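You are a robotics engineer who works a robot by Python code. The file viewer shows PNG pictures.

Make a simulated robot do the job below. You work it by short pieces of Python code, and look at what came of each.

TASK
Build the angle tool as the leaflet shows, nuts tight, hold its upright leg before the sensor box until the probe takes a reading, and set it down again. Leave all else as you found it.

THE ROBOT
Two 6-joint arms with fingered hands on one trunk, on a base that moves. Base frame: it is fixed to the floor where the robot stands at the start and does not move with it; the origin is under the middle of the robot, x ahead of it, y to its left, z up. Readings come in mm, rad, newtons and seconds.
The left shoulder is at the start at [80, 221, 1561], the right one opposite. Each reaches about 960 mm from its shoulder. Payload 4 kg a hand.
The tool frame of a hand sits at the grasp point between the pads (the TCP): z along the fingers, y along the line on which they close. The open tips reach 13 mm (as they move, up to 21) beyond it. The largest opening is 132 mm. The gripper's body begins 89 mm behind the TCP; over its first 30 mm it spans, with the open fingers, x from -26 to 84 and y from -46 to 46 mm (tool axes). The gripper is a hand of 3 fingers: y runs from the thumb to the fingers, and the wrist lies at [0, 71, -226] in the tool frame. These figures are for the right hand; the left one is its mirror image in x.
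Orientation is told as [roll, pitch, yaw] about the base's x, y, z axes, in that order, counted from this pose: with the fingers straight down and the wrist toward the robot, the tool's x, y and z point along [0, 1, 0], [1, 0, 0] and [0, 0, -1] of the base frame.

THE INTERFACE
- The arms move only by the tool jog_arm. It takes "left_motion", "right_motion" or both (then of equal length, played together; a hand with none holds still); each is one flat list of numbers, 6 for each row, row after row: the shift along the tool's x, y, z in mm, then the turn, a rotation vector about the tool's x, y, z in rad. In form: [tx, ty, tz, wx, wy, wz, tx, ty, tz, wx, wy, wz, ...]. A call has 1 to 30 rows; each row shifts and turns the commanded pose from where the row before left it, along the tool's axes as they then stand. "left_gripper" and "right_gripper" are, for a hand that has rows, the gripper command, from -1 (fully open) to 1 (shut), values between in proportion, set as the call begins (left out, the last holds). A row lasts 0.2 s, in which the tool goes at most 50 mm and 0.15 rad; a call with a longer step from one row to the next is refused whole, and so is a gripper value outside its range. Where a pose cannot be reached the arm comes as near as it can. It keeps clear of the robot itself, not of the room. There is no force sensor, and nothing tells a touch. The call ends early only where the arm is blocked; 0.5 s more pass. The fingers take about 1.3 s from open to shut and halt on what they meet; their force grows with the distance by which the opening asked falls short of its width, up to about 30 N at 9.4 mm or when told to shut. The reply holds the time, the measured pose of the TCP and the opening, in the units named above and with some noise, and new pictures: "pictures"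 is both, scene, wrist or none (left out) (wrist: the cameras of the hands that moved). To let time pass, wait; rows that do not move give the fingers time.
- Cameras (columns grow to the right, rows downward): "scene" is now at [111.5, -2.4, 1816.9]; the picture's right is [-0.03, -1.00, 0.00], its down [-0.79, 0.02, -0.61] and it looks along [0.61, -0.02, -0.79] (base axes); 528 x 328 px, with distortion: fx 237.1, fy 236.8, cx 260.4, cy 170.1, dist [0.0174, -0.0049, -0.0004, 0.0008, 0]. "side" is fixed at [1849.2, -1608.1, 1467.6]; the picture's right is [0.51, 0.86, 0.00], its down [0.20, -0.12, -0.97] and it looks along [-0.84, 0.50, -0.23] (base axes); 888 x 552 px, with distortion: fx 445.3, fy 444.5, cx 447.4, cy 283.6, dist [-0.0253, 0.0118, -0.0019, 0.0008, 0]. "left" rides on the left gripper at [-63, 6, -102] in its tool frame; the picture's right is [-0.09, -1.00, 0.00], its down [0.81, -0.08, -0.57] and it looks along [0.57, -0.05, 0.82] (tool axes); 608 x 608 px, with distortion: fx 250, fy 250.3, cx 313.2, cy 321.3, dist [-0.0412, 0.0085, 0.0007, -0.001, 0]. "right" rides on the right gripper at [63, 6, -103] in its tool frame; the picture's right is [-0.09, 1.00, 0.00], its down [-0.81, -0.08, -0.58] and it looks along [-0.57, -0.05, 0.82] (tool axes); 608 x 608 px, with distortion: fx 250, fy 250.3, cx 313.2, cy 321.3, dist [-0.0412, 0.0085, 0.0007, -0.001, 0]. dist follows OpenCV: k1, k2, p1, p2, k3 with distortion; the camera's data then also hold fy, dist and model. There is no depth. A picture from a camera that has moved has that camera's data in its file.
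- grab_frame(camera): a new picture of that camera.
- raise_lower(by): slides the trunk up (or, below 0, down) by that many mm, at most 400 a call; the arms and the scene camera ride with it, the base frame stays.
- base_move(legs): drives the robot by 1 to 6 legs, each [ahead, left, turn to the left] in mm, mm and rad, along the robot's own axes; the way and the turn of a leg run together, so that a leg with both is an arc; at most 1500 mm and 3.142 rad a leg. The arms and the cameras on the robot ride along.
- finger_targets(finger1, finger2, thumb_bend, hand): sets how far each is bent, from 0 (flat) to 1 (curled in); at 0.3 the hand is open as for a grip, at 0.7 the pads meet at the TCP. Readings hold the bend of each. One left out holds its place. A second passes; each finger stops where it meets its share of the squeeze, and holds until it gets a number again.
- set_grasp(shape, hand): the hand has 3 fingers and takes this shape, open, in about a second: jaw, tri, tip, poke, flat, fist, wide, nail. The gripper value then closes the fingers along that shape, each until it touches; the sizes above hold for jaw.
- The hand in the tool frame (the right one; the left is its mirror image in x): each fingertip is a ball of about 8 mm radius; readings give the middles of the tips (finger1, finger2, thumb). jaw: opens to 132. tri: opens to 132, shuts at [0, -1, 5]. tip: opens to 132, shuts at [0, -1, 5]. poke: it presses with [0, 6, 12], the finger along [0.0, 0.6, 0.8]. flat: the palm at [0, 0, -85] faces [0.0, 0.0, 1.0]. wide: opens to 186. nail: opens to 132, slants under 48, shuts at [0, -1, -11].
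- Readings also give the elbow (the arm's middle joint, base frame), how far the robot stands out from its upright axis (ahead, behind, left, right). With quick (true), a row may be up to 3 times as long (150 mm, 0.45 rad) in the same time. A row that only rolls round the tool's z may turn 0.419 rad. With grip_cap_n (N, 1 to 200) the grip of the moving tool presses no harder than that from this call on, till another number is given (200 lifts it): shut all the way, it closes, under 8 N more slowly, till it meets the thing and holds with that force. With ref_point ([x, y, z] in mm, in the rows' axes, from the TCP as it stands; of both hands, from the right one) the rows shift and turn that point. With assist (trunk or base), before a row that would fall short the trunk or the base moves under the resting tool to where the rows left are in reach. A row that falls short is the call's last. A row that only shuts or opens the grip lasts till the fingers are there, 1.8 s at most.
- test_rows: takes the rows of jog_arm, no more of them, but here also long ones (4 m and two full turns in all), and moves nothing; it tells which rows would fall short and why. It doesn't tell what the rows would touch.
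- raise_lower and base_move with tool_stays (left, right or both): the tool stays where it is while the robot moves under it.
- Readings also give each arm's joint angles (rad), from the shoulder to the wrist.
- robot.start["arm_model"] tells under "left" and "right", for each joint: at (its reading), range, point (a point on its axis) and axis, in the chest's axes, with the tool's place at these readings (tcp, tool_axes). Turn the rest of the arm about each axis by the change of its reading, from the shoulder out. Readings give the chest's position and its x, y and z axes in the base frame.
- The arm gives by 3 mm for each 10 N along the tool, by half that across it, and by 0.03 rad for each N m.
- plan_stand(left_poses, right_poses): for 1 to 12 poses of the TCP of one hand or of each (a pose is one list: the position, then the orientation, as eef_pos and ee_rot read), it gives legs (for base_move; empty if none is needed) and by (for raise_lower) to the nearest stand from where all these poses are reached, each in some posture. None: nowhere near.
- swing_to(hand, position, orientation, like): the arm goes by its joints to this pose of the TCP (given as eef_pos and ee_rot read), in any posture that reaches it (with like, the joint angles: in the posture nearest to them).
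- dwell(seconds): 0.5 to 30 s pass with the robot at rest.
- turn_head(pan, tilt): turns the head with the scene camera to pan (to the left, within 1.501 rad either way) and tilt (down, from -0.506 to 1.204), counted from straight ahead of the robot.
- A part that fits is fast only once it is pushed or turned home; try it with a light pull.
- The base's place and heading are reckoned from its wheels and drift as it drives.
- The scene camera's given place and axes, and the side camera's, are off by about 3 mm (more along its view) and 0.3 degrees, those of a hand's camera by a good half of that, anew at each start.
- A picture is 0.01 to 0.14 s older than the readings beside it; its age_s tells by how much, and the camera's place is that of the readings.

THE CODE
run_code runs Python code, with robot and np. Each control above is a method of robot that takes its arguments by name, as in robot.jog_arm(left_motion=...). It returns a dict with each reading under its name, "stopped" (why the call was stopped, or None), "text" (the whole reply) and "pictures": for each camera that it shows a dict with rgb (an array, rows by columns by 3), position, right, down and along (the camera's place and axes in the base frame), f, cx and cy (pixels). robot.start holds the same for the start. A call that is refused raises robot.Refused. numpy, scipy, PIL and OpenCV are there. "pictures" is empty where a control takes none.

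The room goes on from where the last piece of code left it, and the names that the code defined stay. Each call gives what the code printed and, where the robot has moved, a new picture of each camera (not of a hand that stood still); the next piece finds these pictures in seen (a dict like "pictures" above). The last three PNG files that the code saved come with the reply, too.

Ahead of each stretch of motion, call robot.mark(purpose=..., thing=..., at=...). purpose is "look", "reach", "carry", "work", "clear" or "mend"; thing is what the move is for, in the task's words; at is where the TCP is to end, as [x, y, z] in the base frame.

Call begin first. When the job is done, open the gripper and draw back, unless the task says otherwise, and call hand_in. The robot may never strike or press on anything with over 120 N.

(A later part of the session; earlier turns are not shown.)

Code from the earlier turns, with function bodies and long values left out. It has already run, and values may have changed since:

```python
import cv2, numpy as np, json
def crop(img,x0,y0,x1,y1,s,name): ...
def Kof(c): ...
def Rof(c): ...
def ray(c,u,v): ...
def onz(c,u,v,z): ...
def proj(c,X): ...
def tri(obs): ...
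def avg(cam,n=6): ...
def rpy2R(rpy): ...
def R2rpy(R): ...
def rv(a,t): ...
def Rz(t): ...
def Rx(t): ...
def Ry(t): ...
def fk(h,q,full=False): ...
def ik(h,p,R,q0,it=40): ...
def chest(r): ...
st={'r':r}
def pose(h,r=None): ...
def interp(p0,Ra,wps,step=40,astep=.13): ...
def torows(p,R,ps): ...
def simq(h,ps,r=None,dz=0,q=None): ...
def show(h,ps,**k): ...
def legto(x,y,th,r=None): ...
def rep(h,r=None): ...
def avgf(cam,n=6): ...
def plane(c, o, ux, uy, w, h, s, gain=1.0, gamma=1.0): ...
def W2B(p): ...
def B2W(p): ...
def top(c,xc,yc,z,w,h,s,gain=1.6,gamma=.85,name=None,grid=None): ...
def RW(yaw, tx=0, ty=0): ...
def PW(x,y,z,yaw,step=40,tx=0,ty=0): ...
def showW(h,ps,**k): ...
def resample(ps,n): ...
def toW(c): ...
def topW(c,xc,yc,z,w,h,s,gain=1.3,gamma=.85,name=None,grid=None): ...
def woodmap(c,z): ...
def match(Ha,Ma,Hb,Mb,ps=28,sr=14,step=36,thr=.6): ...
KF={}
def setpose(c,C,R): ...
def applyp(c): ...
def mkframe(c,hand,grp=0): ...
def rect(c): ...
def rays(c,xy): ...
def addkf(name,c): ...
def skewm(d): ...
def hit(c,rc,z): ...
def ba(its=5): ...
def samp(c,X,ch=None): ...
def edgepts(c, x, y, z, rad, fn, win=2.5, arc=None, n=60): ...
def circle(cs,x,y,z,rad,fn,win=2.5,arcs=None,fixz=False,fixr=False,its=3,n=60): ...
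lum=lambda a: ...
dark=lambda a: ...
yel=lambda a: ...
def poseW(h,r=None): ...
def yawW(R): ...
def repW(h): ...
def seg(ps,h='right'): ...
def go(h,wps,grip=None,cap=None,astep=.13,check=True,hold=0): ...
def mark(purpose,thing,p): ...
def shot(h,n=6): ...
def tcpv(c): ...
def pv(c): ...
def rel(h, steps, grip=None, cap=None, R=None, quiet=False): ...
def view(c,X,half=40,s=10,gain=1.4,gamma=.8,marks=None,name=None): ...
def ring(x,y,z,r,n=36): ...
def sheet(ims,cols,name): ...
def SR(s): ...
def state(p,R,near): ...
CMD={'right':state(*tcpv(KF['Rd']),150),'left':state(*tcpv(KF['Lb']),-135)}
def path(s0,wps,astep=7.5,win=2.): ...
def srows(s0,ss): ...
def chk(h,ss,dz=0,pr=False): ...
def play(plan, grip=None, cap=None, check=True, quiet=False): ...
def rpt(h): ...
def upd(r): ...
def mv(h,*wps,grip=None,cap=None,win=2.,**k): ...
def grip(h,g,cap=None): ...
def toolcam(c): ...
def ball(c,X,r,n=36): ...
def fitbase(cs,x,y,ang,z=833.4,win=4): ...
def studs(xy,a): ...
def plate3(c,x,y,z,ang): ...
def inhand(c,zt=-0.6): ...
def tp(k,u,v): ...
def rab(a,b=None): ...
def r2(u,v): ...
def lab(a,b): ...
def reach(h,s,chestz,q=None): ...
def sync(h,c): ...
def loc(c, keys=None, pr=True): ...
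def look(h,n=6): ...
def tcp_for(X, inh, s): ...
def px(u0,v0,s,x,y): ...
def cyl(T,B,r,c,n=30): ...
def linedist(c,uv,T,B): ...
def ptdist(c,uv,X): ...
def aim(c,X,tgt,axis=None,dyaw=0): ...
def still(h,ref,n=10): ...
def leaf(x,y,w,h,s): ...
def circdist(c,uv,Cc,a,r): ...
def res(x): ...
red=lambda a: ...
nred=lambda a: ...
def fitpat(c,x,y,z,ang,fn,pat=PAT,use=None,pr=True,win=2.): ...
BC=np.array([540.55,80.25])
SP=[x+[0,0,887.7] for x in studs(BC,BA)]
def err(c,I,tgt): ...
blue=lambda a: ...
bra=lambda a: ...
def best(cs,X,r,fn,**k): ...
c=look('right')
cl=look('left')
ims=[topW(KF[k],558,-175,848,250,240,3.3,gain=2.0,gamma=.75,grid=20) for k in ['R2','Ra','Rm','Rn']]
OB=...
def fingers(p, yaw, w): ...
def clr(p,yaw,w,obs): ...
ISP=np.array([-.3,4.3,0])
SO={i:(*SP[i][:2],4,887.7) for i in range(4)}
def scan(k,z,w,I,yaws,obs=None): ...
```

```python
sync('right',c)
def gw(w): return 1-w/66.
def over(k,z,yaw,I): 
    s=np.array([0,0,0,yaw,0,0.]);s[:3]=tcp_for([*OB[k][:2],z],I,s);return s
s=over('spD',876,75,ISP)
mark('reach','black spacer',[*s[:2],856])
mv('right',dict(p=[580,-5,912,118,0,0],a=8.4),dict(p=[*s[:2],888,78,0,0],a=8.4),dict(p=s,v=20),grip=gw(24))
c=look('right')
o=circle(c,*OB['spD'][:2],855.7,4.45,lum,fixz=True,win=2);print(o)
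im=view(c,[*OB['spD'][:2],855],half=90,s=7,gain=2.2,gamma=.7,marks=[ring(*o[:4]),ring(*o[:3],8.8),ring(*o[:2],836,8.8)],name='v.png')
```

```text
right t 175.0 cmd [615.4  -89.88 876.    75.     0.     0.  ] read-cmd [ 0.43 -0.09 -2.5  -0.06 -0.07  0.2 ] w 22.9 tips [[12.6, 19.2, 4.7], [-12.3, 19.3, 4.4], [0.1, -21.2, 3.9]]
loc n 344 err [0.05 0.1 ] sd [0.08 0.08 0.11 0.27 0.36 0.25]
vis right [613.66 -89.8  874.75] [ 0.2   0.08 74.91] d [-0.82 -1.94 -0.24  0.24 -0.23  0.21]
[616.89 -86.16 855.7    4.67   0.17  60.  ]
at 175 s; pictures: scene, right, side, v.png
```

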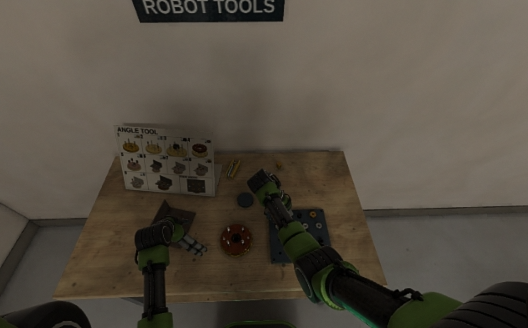

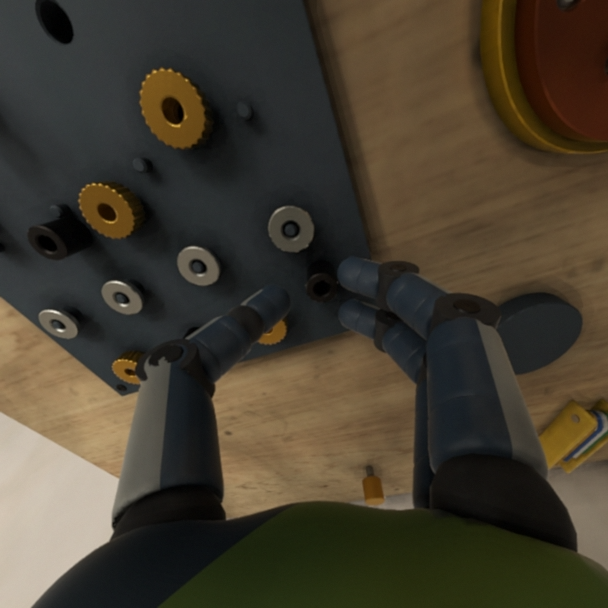

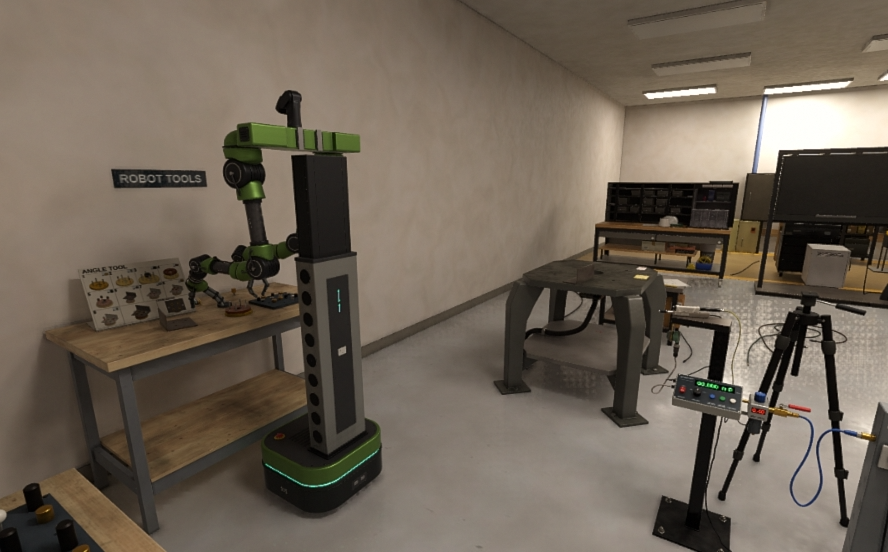

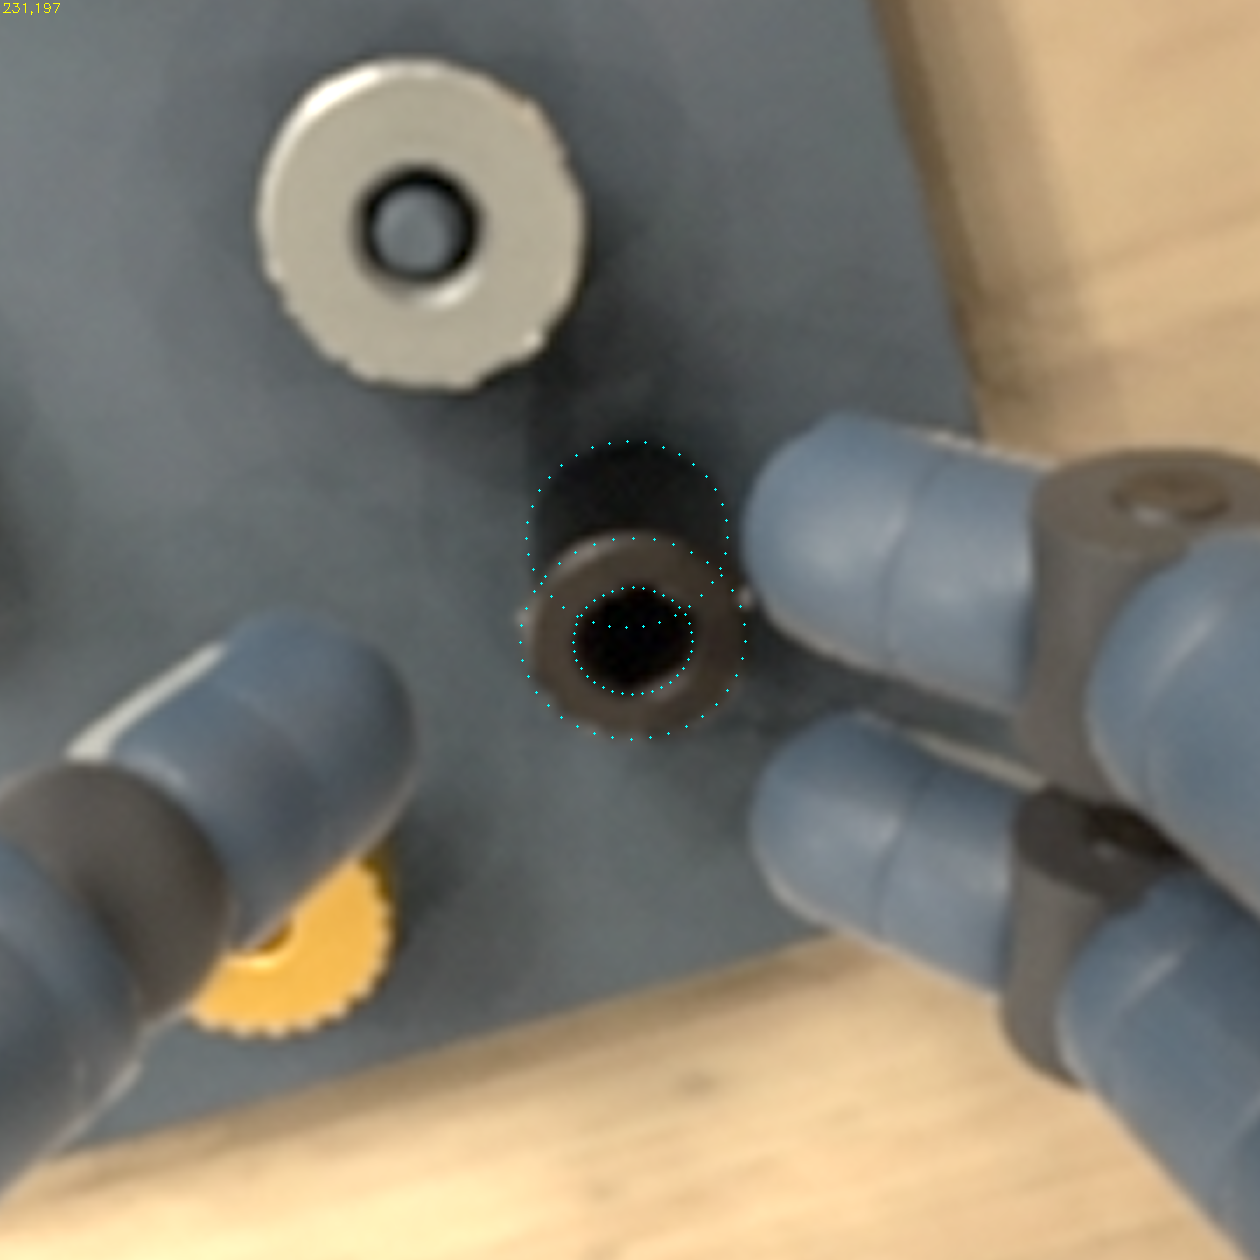

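```python
sync('right',c)
OB['spD']=(o[0],o[1],8.8,856)
s=over('spD',854,75,ISP)
mv('right',dict(p=s,v=12))
grip('right',gw(5),8)
c=look('right')
o2=circle(c,*OB['spD'][:2],855.7,4.6,lum,fixz=True,win=2);print(o2)
p,R=tcpv(c);print('in hand',R.T@(o2[:3]-p))
im=view(c,[*OB['spD'][:2],855],half=70,s=8,gain=2.2,gamma=.7,marks=[ring(*o2[:4]),ring(*o2[:3],8.8),ring(*o2[:2],836,8.8)],name='v.png')
```

```text
right t 176.2 cmd [615.49 -90.24 854.    75.     0.     0.  ] read-cmd [ 1.42  0.6  -0.4  -0.06 -0.07  0.2 ] w 22.9 tips [[12.6, 19.2, 4.7], [-12.3, 19.3, 4.4], [0.1, -21.2, 3.9]]
right t 177.3 cmd [615.49 -90.24 854.    75.     0.     0.  ] read-cmd [ 1.15  0.52 -0.8  -0.06 -0.07  0.2 ] w 10.9 tips [[12.3, 12.2, 5.3], [-12.1, 12.9, 5.1], [0.1, -13.2, 3.8]]
loc n 299 err [0.05 0.1 ] sd [0.07 0.08 0.11 0.23 0.39 0.25]
vis right [615.63 -89.93 853.38] [ 0.22  0.08 74.95] d [-0.4   0.21  0.01  0.97  0.44 -0.42]
[617.31 -86.57 855.7    4.56   0.2   60.  ]
in hand [-0.73  3.68 -2.33]
at 177 s; pictures: scene, right, side, v.png
```

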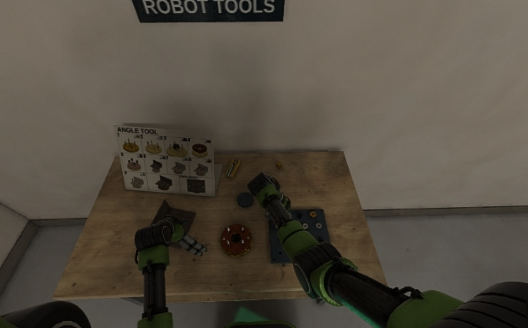

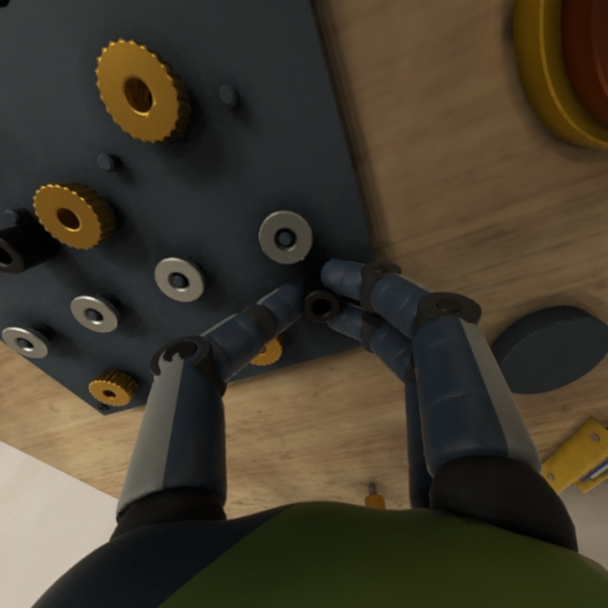

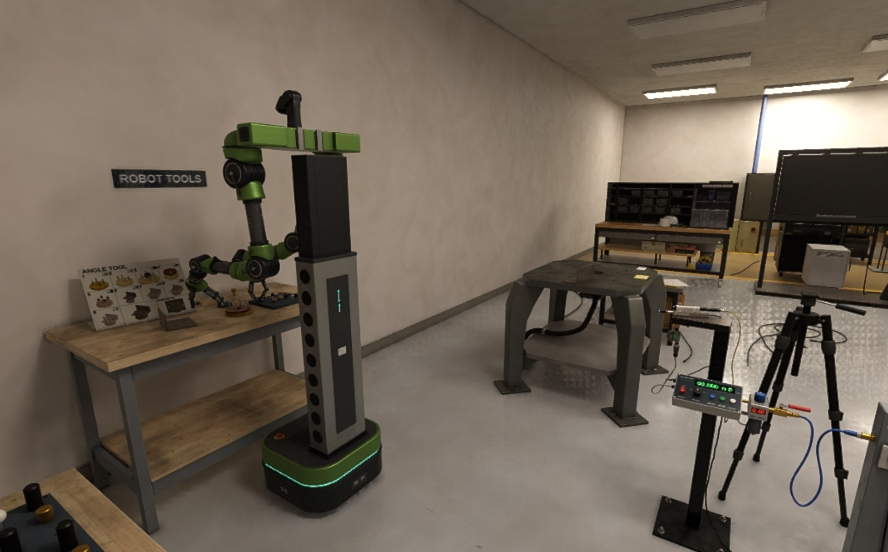

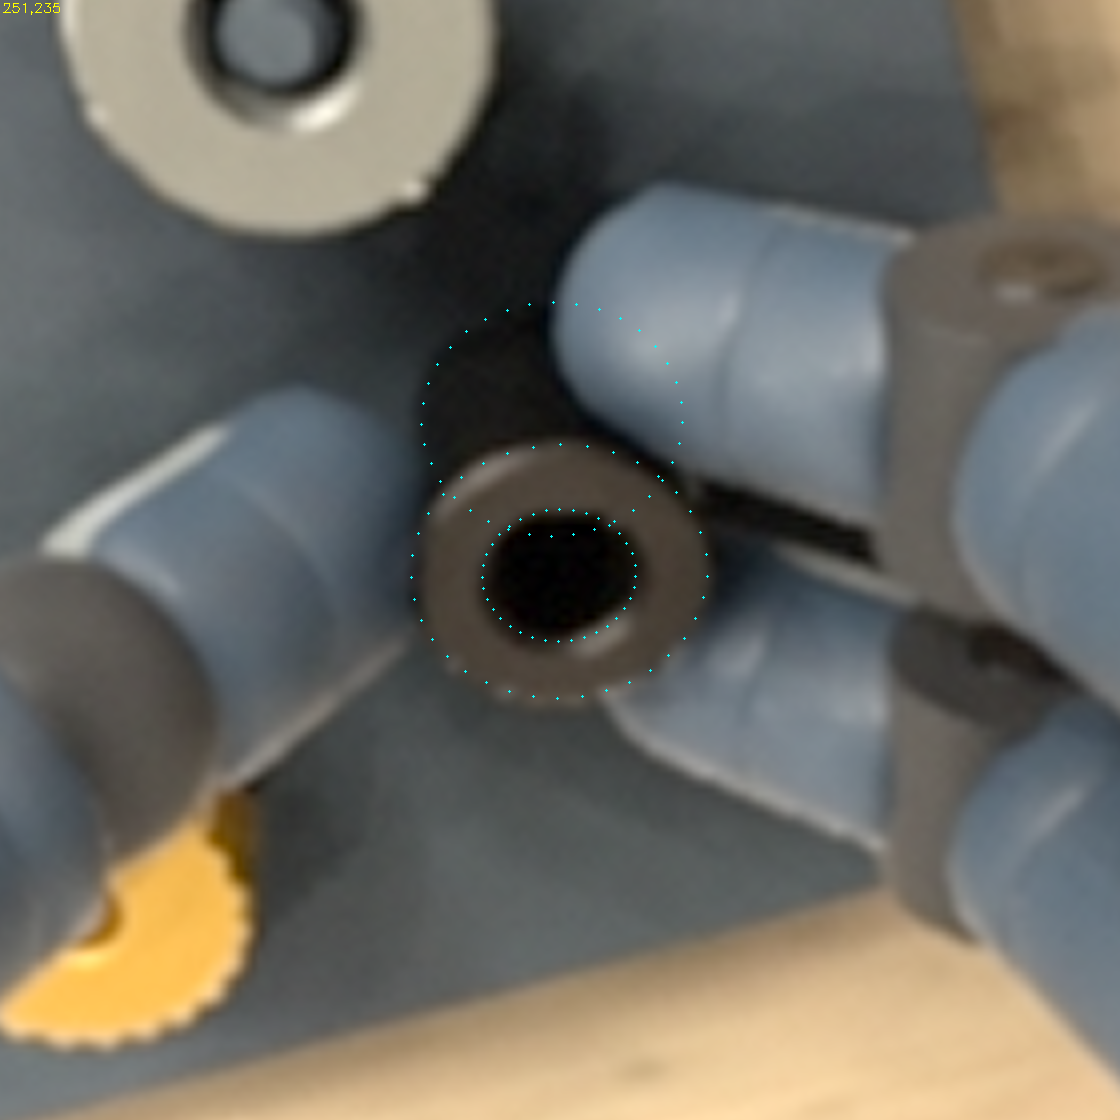

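```python
IT=R.T@(o2[:3]-p);IB=R.T@(np.r_[o2[:2],836]-p);print(IT,IB)
def tgt(X,I,yaw):
    s=np.array([0,0,0,yaw,0,0.]);s[:3]=tcp_for(X,I,s);return s
i=1
s=tgt(SP[i]+[0,0,3.5],IB,130)
mark('carry','black spacer',[*s[:2],866])
mv('right',dict(d=[0,0,16],v=14),dict(p=[595,-20,912,108],v=35,a=8.4),dict(p=s+[0,0,3,0,0,0],v=30,a=8.4),dict(p=s,v=6))
c=look('right');cl=still('left',cl)
X=err(c,IB,SP[i]);p,R=tcpv(c);T=p+R@IT
sheet([view(c,T,half=50,s=8,gain=2.2,gamma=.7,marks=[ring(*T,4.6),ring(*T,8.8),(ring(*SP[i],4),(255,0,0))]),view(cl,SP[i]+[0,0,5],half=40,s=10,gain=2.2,gamma=.7,marks=[cyl(T,X,8.8,cl),(cyl(SP[i],SP[i]-[0,0,40],4,cl),(255,0,0))])],2,'v.png')
```

```text
[-0.73  3.68 -2.33] [-0.81  3.7  17.37]
right t 180.2 cmd [568.61  49.18 908.57 130.     0.     0.  ] read-cmd [ 1.54 -0.09 -1.77 -0.05  0.32 -0.11] w 9.8 tips [[12.3, 12.2, 5.3], [-12.2, 12.7, 5.2], [-0.3, -14.3, 3.6]]
loc n 599 err [0.04 0.11] sd [0.06 0.06 0.04 0.19 0.22 0.13]
vis right [569.62  49.27 908.33] [ -0.29  -0.03 129.96] d [ 0.34 -0.98 -0.59  1.04 -0.78  1.6 ]
part [567.92  52.7  890.97] off [1.07 0.16]
at 180 s; pictures: scene, right, side, v.png
```

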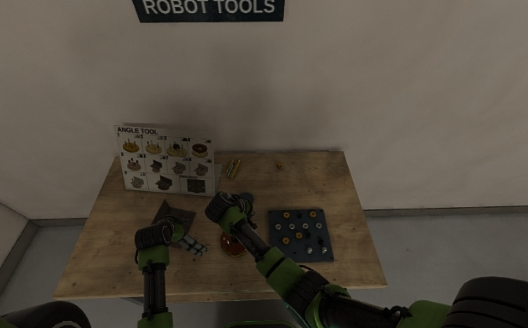

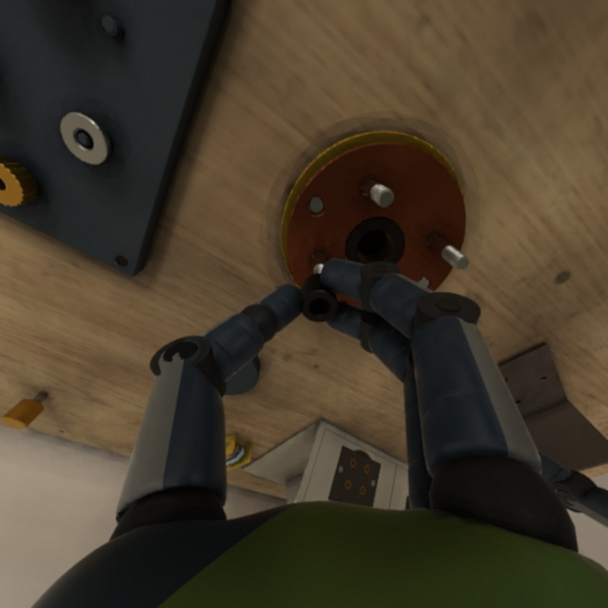

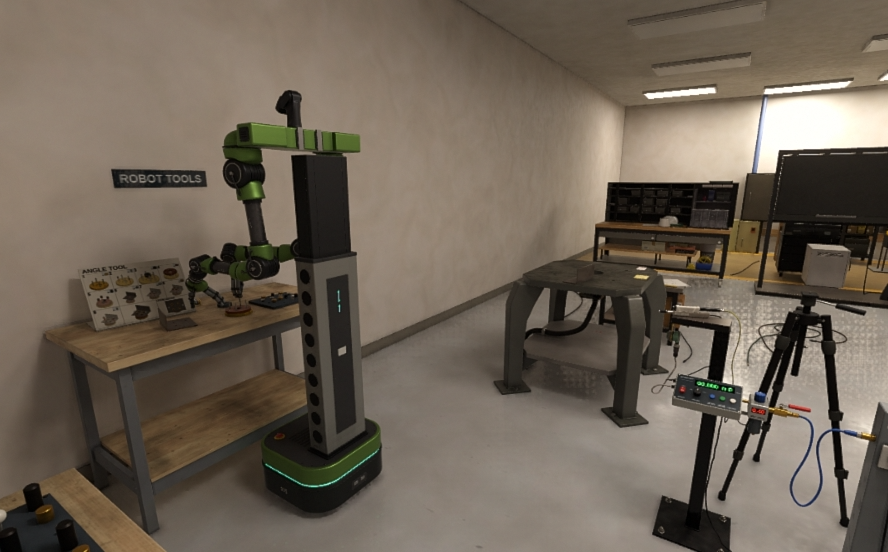

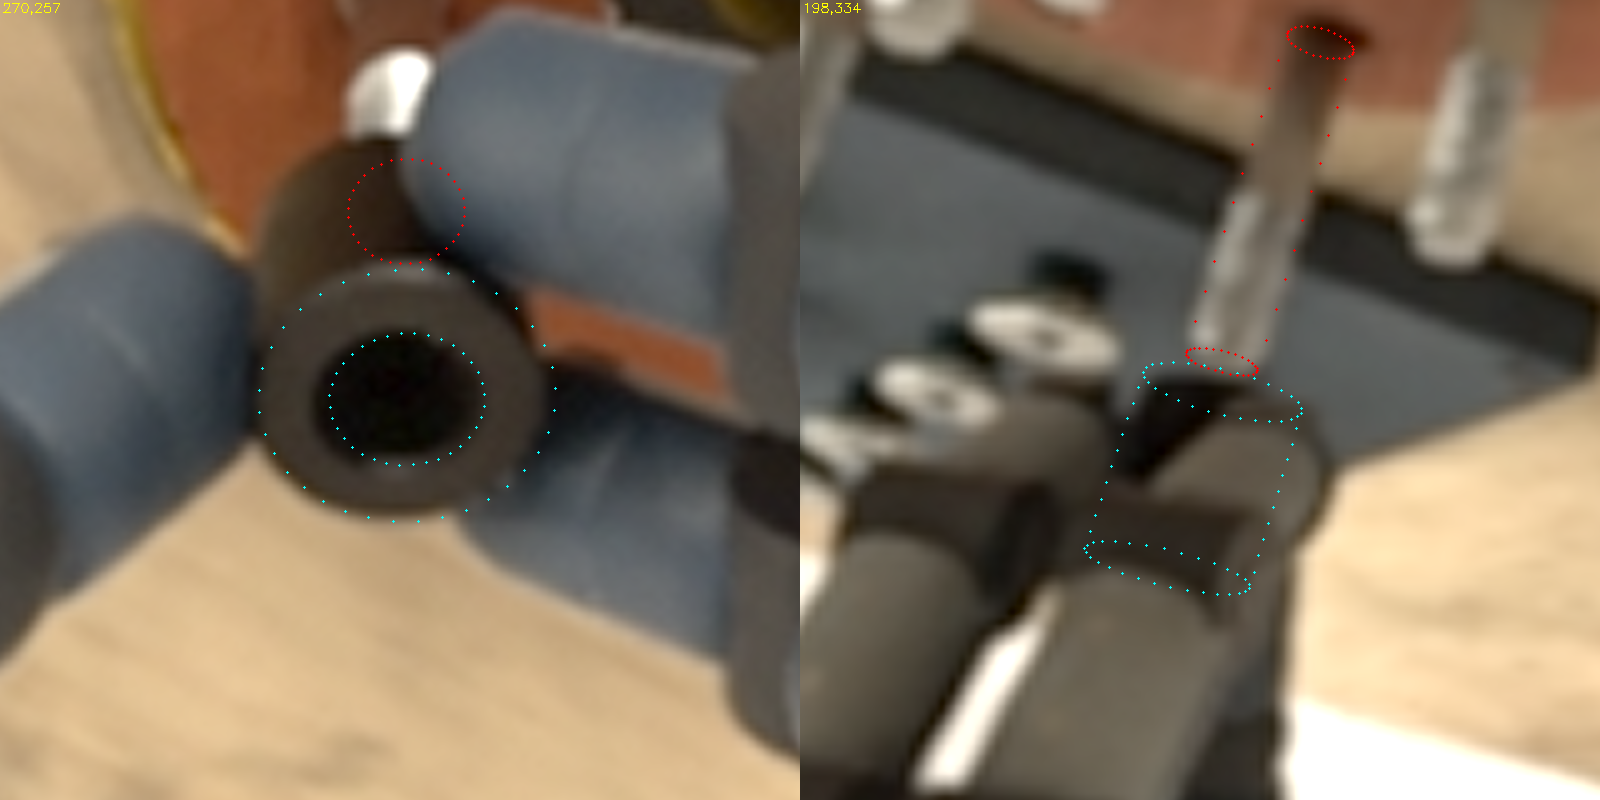

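```python
oT=circle(c,*T,4.6,lum,fixz=True,win=2);print(oT, R.T@(oT[:3]-p))
od=circle(c,*BC,845.4,59.7,nred,fixz=True,arcs=(100,330),win=2);print('disc',od)
sheet([view(c,SP[j],half=20,s=14,gain=1.6,gamma=.8,marks=[(ring(*SP[j],2.8),(255,0,0)),(cyl(SP[j]-[0,0,1.2],SP[j]-[0,0,42],4,c),(0,255,255))]) for j in (2,3)]+[view(c,T,half=35,s=8,gain=3,gamma=.6,marks=[ring(*oT[:3],4.6),ring(*oT[:3],8.8),ring(*(oT[:3]+R@[0,0,19.7]),8.8)])]+[view(cl,SP[j]-[0,0,15],half=28,s=10,gain=1.8,gamma=.8,marks=[(cyl(SP[j]-[0,0,1.2],SP[j]-[0,0,42],4,cl),(0,255,255))]) for j in (0,2,3)],3,'v.png')
```

```text
[568.35  52.1  910.66   5.01   0.11  60.  ] [-0.85  2.98 -2.33]
disc [541.3   80.73 845.4   59.81   0.09  58.  ]
at 180 s; pictures: v.png
```

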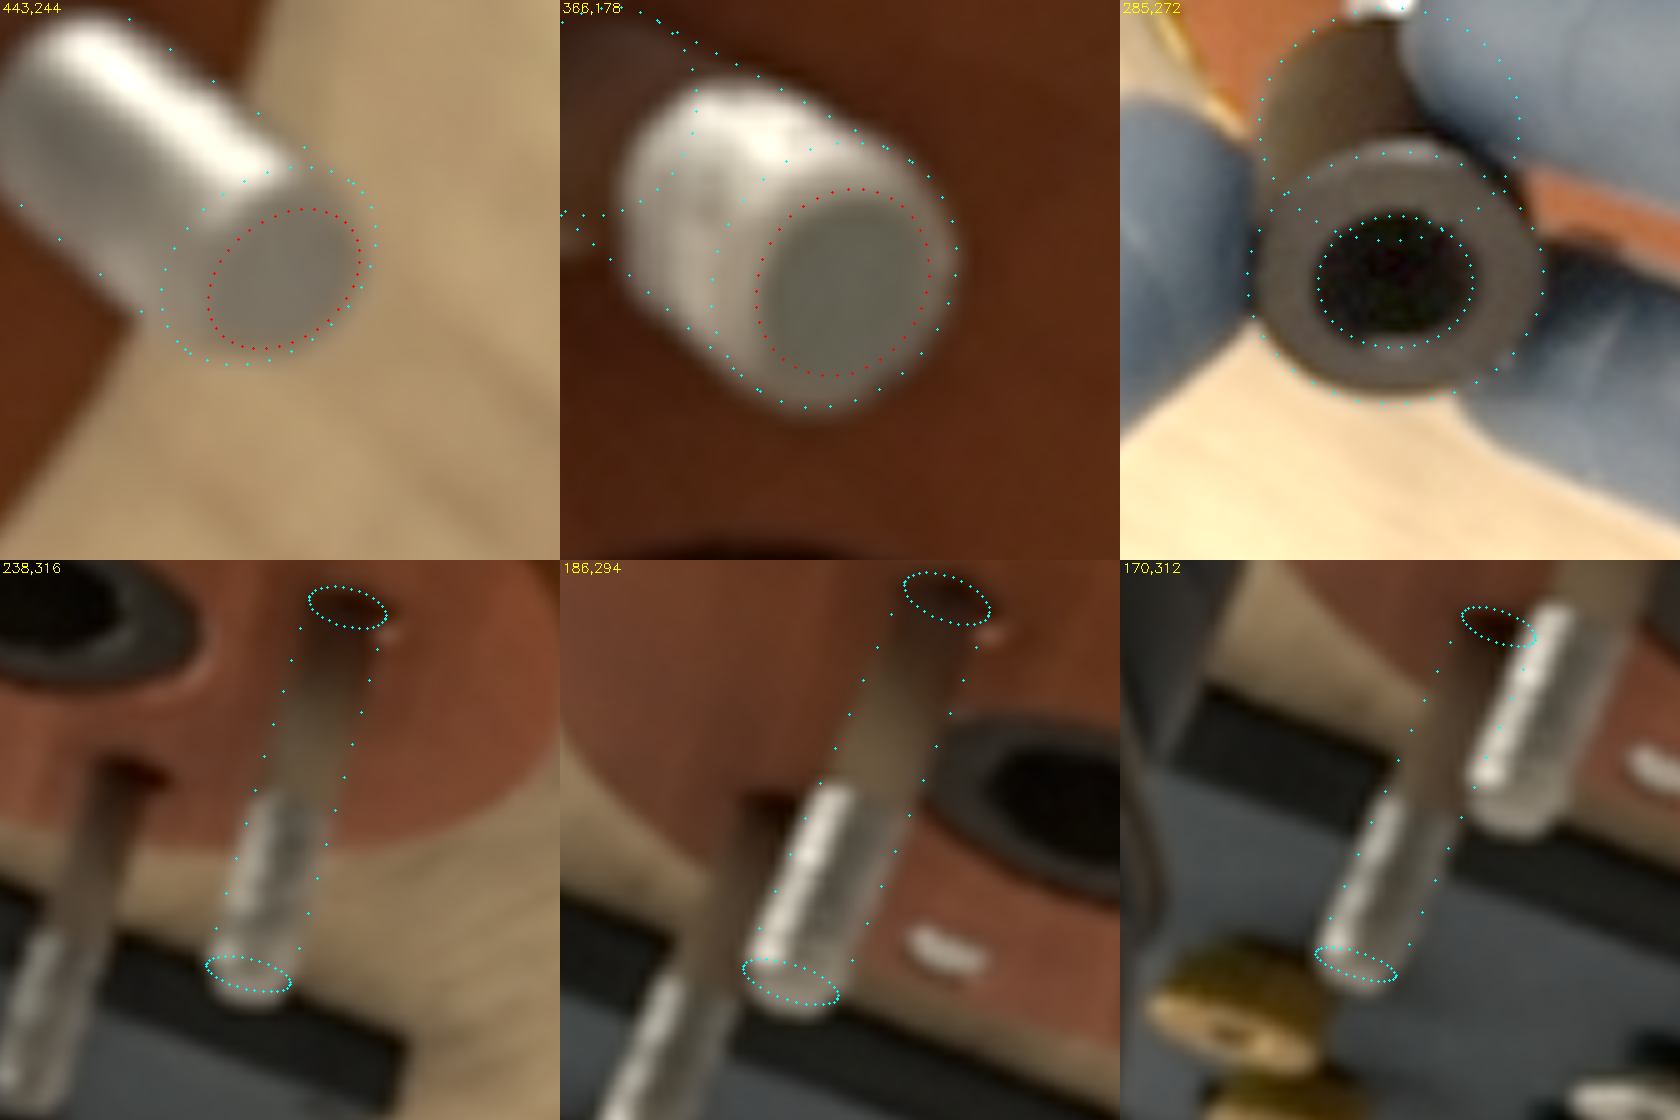

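```python
BC=np.array([540.95,80.4]);BA=0.7;SP=[s_+[0,0,887.7] for s_ in studs(BC,BA)];print(SP)
IT=np.array([-.65,3.0,-2.3]);IB=np.array([-.65,3.0,17.4])
sync('right',c)
s=tgt(SP[i]+[0,0,1.5],IB,130)
mv('right',dict(p=s,v=1.5),dict(d=[0,0,-8],v=3))
c=look('right');cl=still('left',cl)
X=err(c,IB,SP[i]);p,R=tcpv(c);T=p+R@IT
oT=circle(c,*T,4.8,lum,fixz=True,win=2);print(oT, R.T@(oT[:3]-p))
def both(c,cl,T,X,r,rh,j,name='v.png'):
    sheet([view(c,T,half=45,s=8,gain=2.2,gamma=.7,marks=[ring(*T,rh),ring(*T,r),(ring(*SP[j],4),(255,0,0))]),view(cl,X,half=36,s=10,gain=2.2,gamma=.7,marks=[cyl(T,X,r,cl),(cyl(SP[j],SP[j]-[0,0,40],4,cl),(255,0,0))])],2,name)
both(c,cl,T,X,8.6,4.8,i)
```

```text
[array([566.61, 108.72, 887.7 ]), array([567.29,  52.72, 887.7 ]), array([514.61, 108.08, 887.7 ]), array([515.29,  52.08, 887.7 ])]
right t 181.8 cmd [568.72  50.   898.6  130.     0.     0.  ] read-cmd [ 1.99 -0.31  1.3  -0.05  0.05  0.12] w 9.8 tips [[12.3, 12.2, 5.3], [-12.2, 12.7, 5.2], [-0.3, -14.3, 3.6]]
loc n 596 err [0.04 0.13] sd [0.06 0.06 0.04 0.2  0.21 0.14]
vis right [568.66  49.63 900.03] [ -0.03  -0.03 129.91] d [ 0.83  0.36  0.5   2.44 -0.7  -0.55]
part [567.23  52.36 882.63] off [-0.06 -0.36]
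[567.43  52.47 902.33   5.04   0.09  60.  ] [-0.88  2.97 -2.3 ]
at 182 s; pictures: scene, right, side, v.png
```

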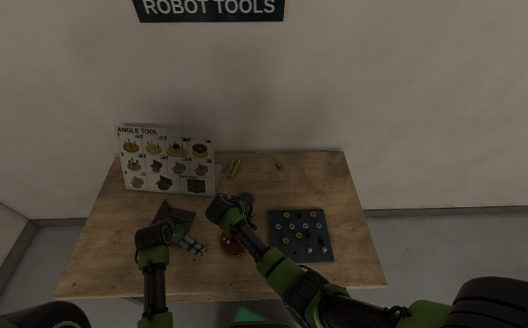

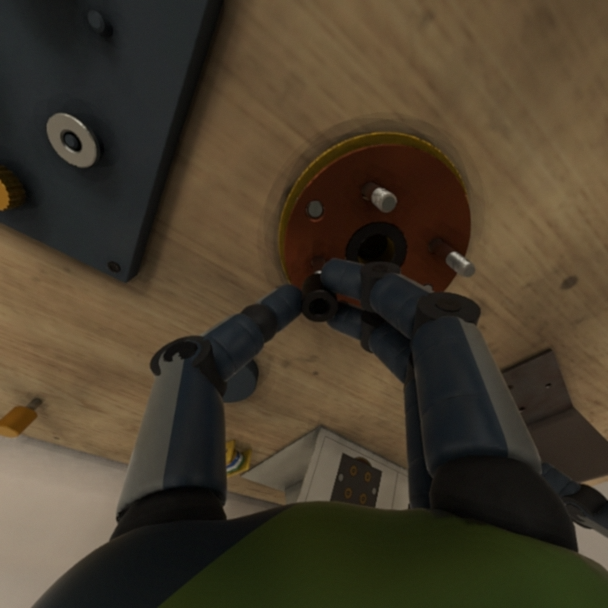

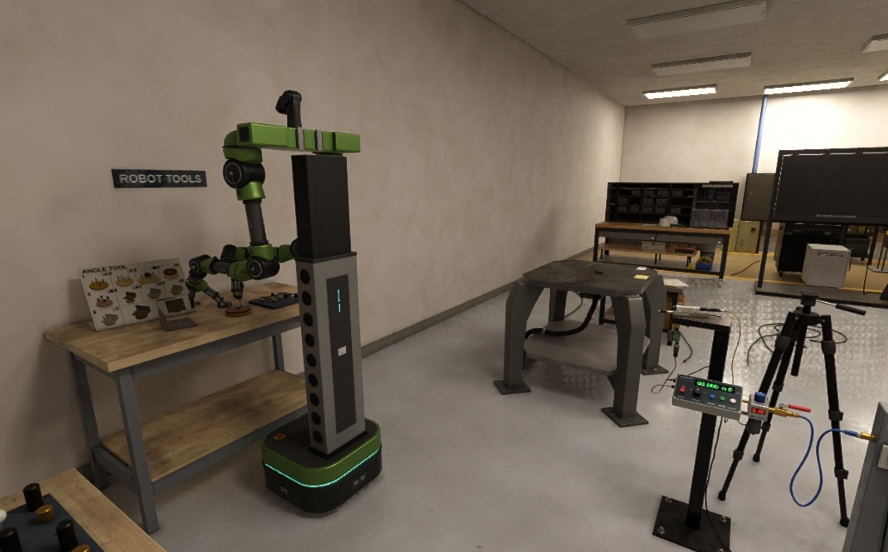

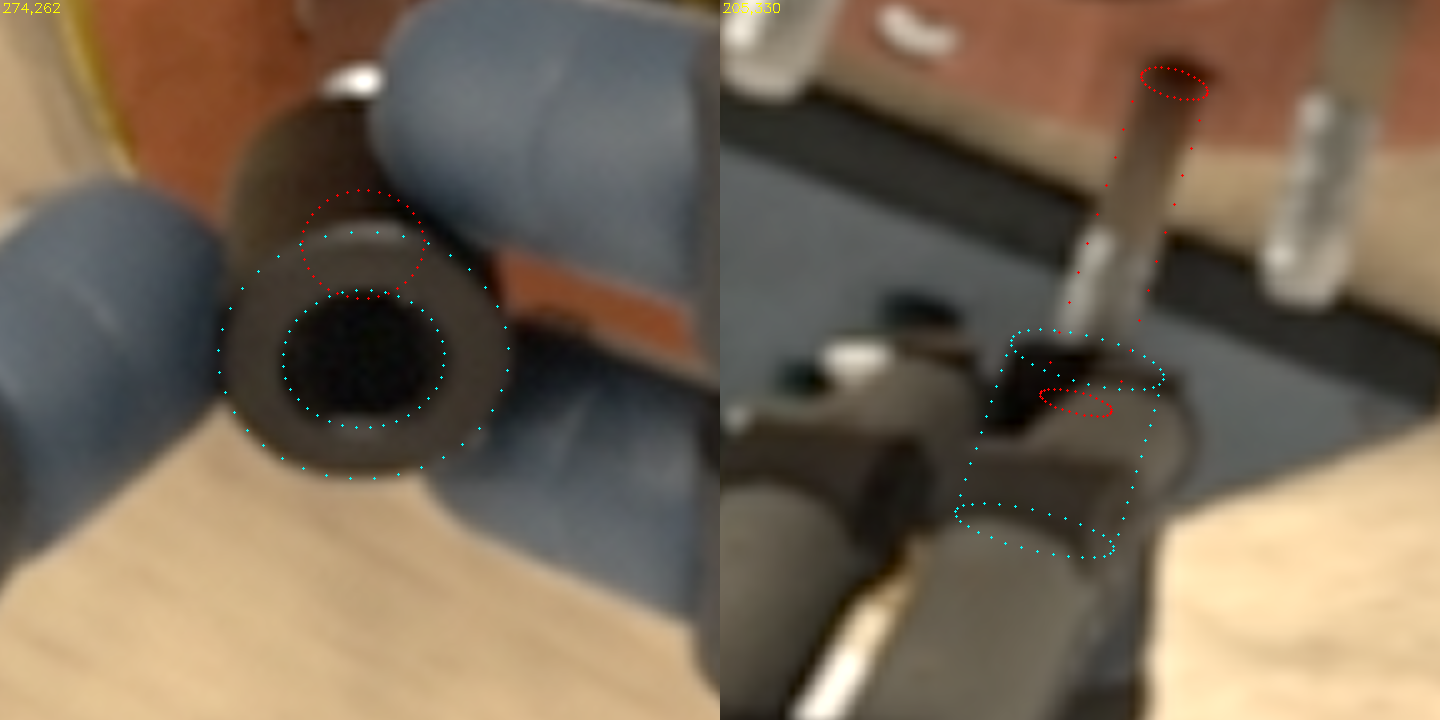

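```python
mv('right',dict(d=[0,0.3,-36],v=10))
mark('clear','black spacer',[*CMD['right'][:2],908])
grip('right',gw(24))
del OB['spD']
k='spC';s=over(k,876,135,ISP)
mark('reach','black spacer',[*s[:2],854])
mv('right',dict(z=909,v=22),dict(p=[590,-20,909,132],v=45),dict(p=[*s[:2],886,135,0,0],v=45),dict(p=s,v=15))
c=look('right');cl=still('left',cl)
o=circle(c,*OB[k][:2],855.5,4.6,lum,fixz=True,win=2);print(o)
sheet([view(c,[*OB[k][:2],855],half=50,s=8,gain=2.2,gamma=.7,marks=[ring(*o[:4]),ring(*o[:3],8.6),ring(*o[:2],837,8.6)]),view(cl,SP[i]-[0,0,25],half=40,s=10,gain=2.2,gamma=.7,marks=[cyl(np.r_[SP[i][:2],863.4],np.r_[SP[i][:2],845.4],8.6,cl)])],2,'v.png')
```

```text
right t 183.3 cmd [568.72  50.3  862.6  130.     0.     0.  ] read-cmd [ 0.24  0.57 -0.2  -0.05  0.01  0.16] w 9.8 tips [[12.3, 12.2, 5.3], [-12.2, 12.7, 5.2], [-0.3, -14.3, 3.6]]
right t 184.4 cmd [568.72  50.3  862.6  130.     0.     0.  ] read-cmd [ 0.28  0.43 -0.6  -0.05  0.01  0.16] w 24.0 tips [[12.0, 19.7, 5.3], [-12.3, 20.2, 5.1], [-0.7, -20.5, 3.5]]
right t 187.1 cmd [ 634.43 -188.95  876.    135.      0.      0.  ] read-cmd [ 1.56 -0.65 -0.8   0.1  -0.2   0.04] w 24.4 tips [[12.0, 19.7, 5.3], [-12.3, 20.2, 5.1], [-0.7, -20.5, 3.5]]
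loc n 402 err [0.04 0.08] sd [0.04 0.12 0.08 0.34 0.23 0.28]
vis right [ 635.77 -189.2   875.24] [  0.16   0.06 135.03] d [-0.14 -0.11  0.81  0.32  0.35  1.49]
[ 631.58 -185.01  855.5     4.45    0.13   58.  ]
at 187 s; pictures: scene, right, side, v.png
```

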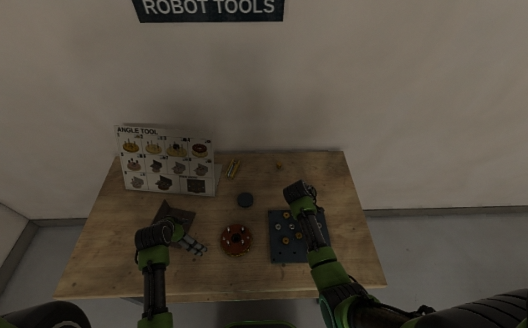

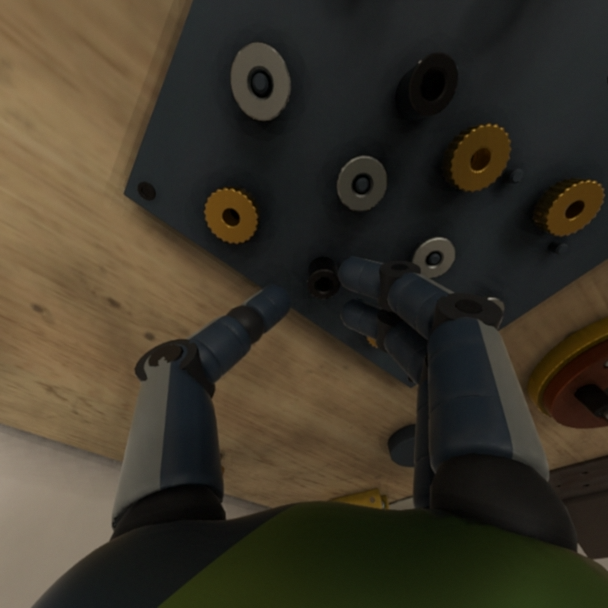

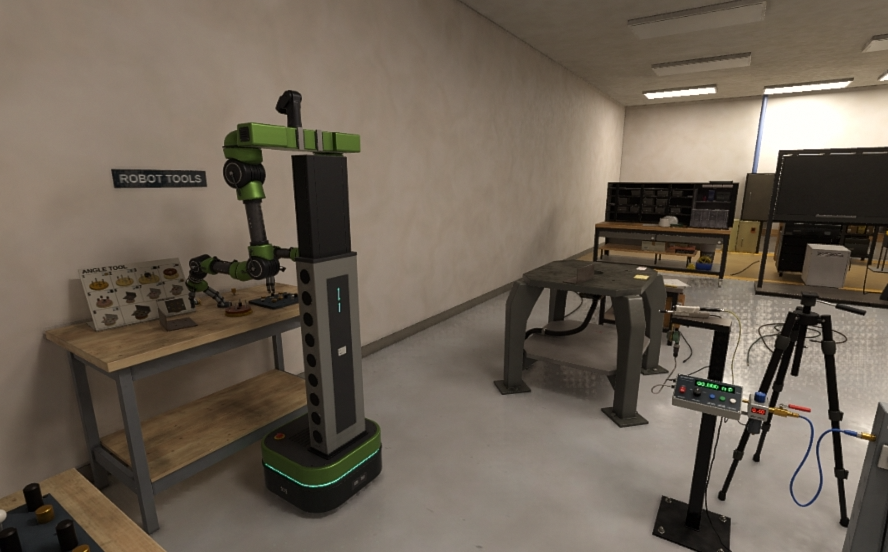

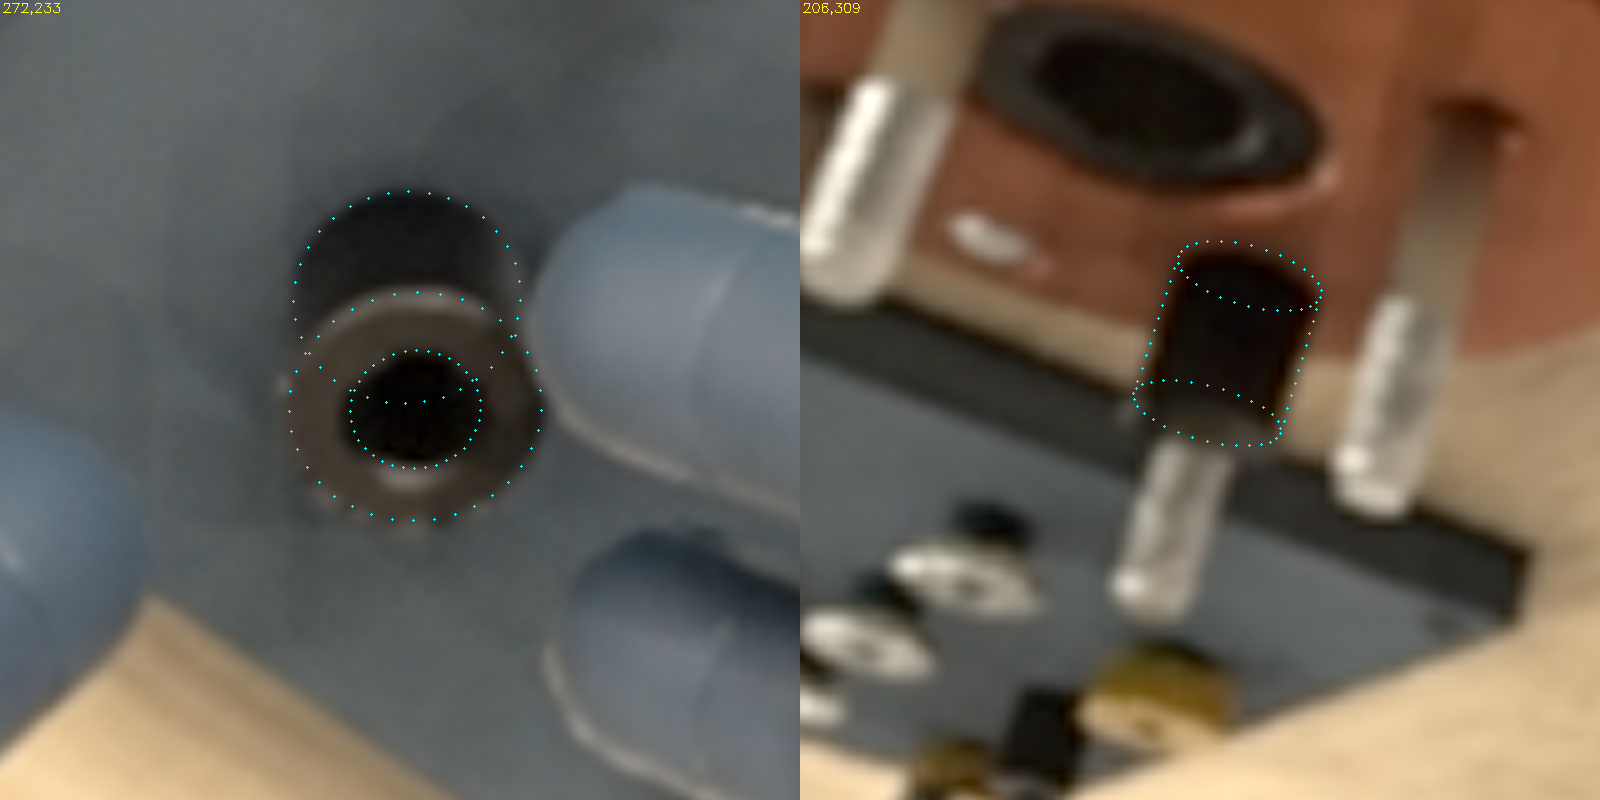

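```python
ISP=np.array([-.5,3.3,0])
def sp_pick(k,yaw,i,pyaw=130,z=854):
    global c,cl,IT,IB,X,T
    sync('right',c);OB[k]=(o[0],o[1],8.8,856)
    s=over(k,z,yaw,ISP);mv('right',dict(p=s,v=12));grip('right',gw(5),8)
    c=look('right');o2=circle(c,*OB[k][:2],855.5,4.6,lum,fixz=True,win=2);p,R=tcpv(c);IT=R.T@(o2[:3]-p);IB=IT+[0,0,18.3];print('in hand',IT,o2)
    assert 8<st['r']['right_grip_width']<14 and np.linalg.norm(IT[:2]-ISP[:2])<2
    sync('right',c)
    s=tgt(SP[i]+[0,0,3],IB,pyaw);mark('carry','black spacer',[*s[:2],863]);s0=CMD['right']
    m=s0+(s-s0)*(s0[1]-(-15))/(s0[1]-s[1]);m[2]=s[2]+5
    mv('right',dict(d=[0,0,20],v=14),dict(p=m,v=45),dict(p=s+[0,0,4,0,0,0],v=35),dict(p=s,v=6))
    c=look('right');cl=still('left',cl);p,R=tcpv(c)
    oT=circle(c,*(p+R@IT),4.8,lum,fixz=True,win=2);IT=R.T@(oT[:3]-p)+[.2,0,0];IB=IT+[0,0,18.3];print('in hand',IT,oT)
    X=err(c,IB,SP[i]);T=p+R@IT;both(c,cl,T,X,8.6,4.8,i);del OB[k]
i=0;sp_pick('spC',135,i)
```

```text
right t 188.4 cmd [ 633.56 -187.69  854.    135.      0.      0.  ] read-cmd [-0.59  0.29  0.3   0.1  -0.28 -0.04] w 24.4 tips [[12.0, 19.7, 5.3], [-12.3, 20.2, 5.1], [-0.7, -20.5, 3.5]]
right t 189.8 cmd [ 633.56 -187.69  854.    135.      0.      0.  ] read-cmd [ 0.72 -0.65  0.4   0.1  -0.28 -0.04] w 10.7 tips [[11.4, 10.9, 3.7], [-12.6, 14.1, 4.6], [0.7, -13.4, 3.0]]
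loc n 361 err [0.04 0.08] sd [0.05 0.12 0.08 0.33 0.22 0.3 ]
vis right [ 632.36 -188.45  855.25] [  0.17   0.16 134.99] d [-1.45  0.94  0.12  0.62 -0.51  0.67]
in hand [-2.81  4.17 -0.27] [ 631.4  -183.52  855.5     4.94    0.12   60.  ]
Traceback (most recent call last):
  File "code113", line 16, in <module>
    i=0;sp_pick('spC',135,i)
        ~~~~~~~^^^^^^^^^^^^^
  File "code113", line 8, in sp_pick
    assert 8<st['r']['right_grip_width']<14 and np.linalg.norm(IT[:2]-ISP[:2])<2
           ^^^^^^^^^^^^^^^^^^^^^^^^^^^^^^^^^^^^^^^^^^^^^^^^^^^^^^^^^^^^^^^^^^^^^
AssertionError
at 190 s; pictures: scene, right, side
```

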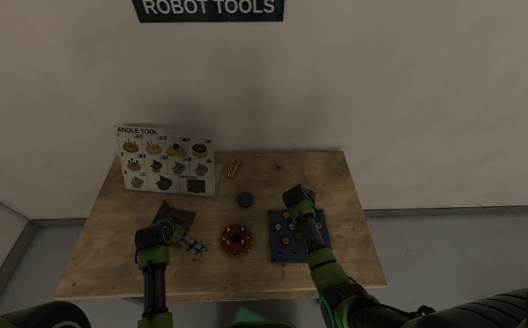

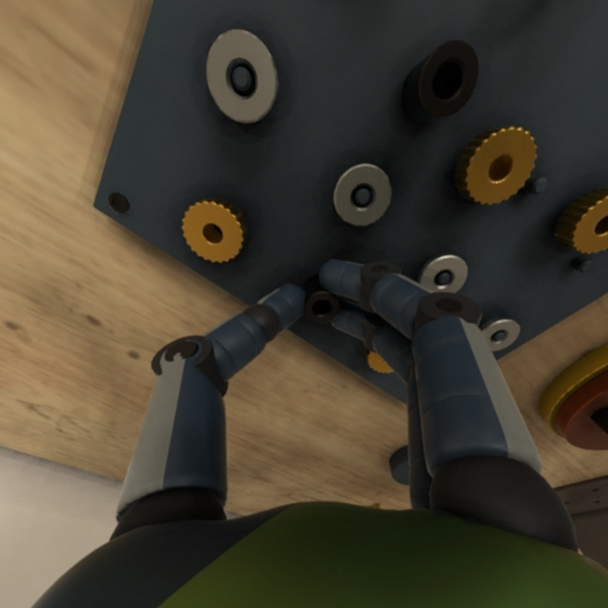

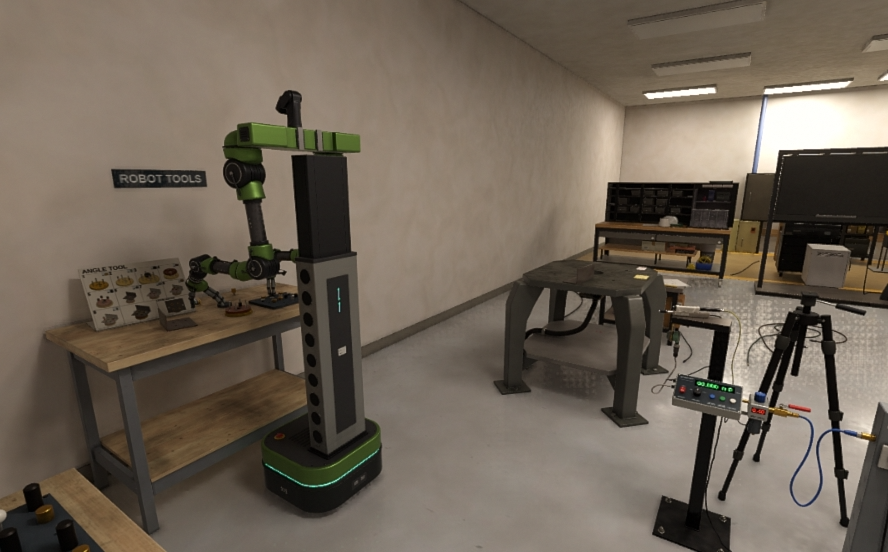

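```python
p,R=tcpv(c);T=p+R@IT
sheet([view(c,T,half=45,s=9,gain=3,gamma=.6,marks=[ring(*T,4.8),ring(*T,8.6),(ring(*T[:2],837.2,8.6),(255,0,0)),(ring(*o[:2],837.2,8.6),(0,255,0))]),view(c,T,half=45,s=9,gain=3,gamma=.6)],2,'v.png')
```

```text
at 190 s; pictures: v.png
```

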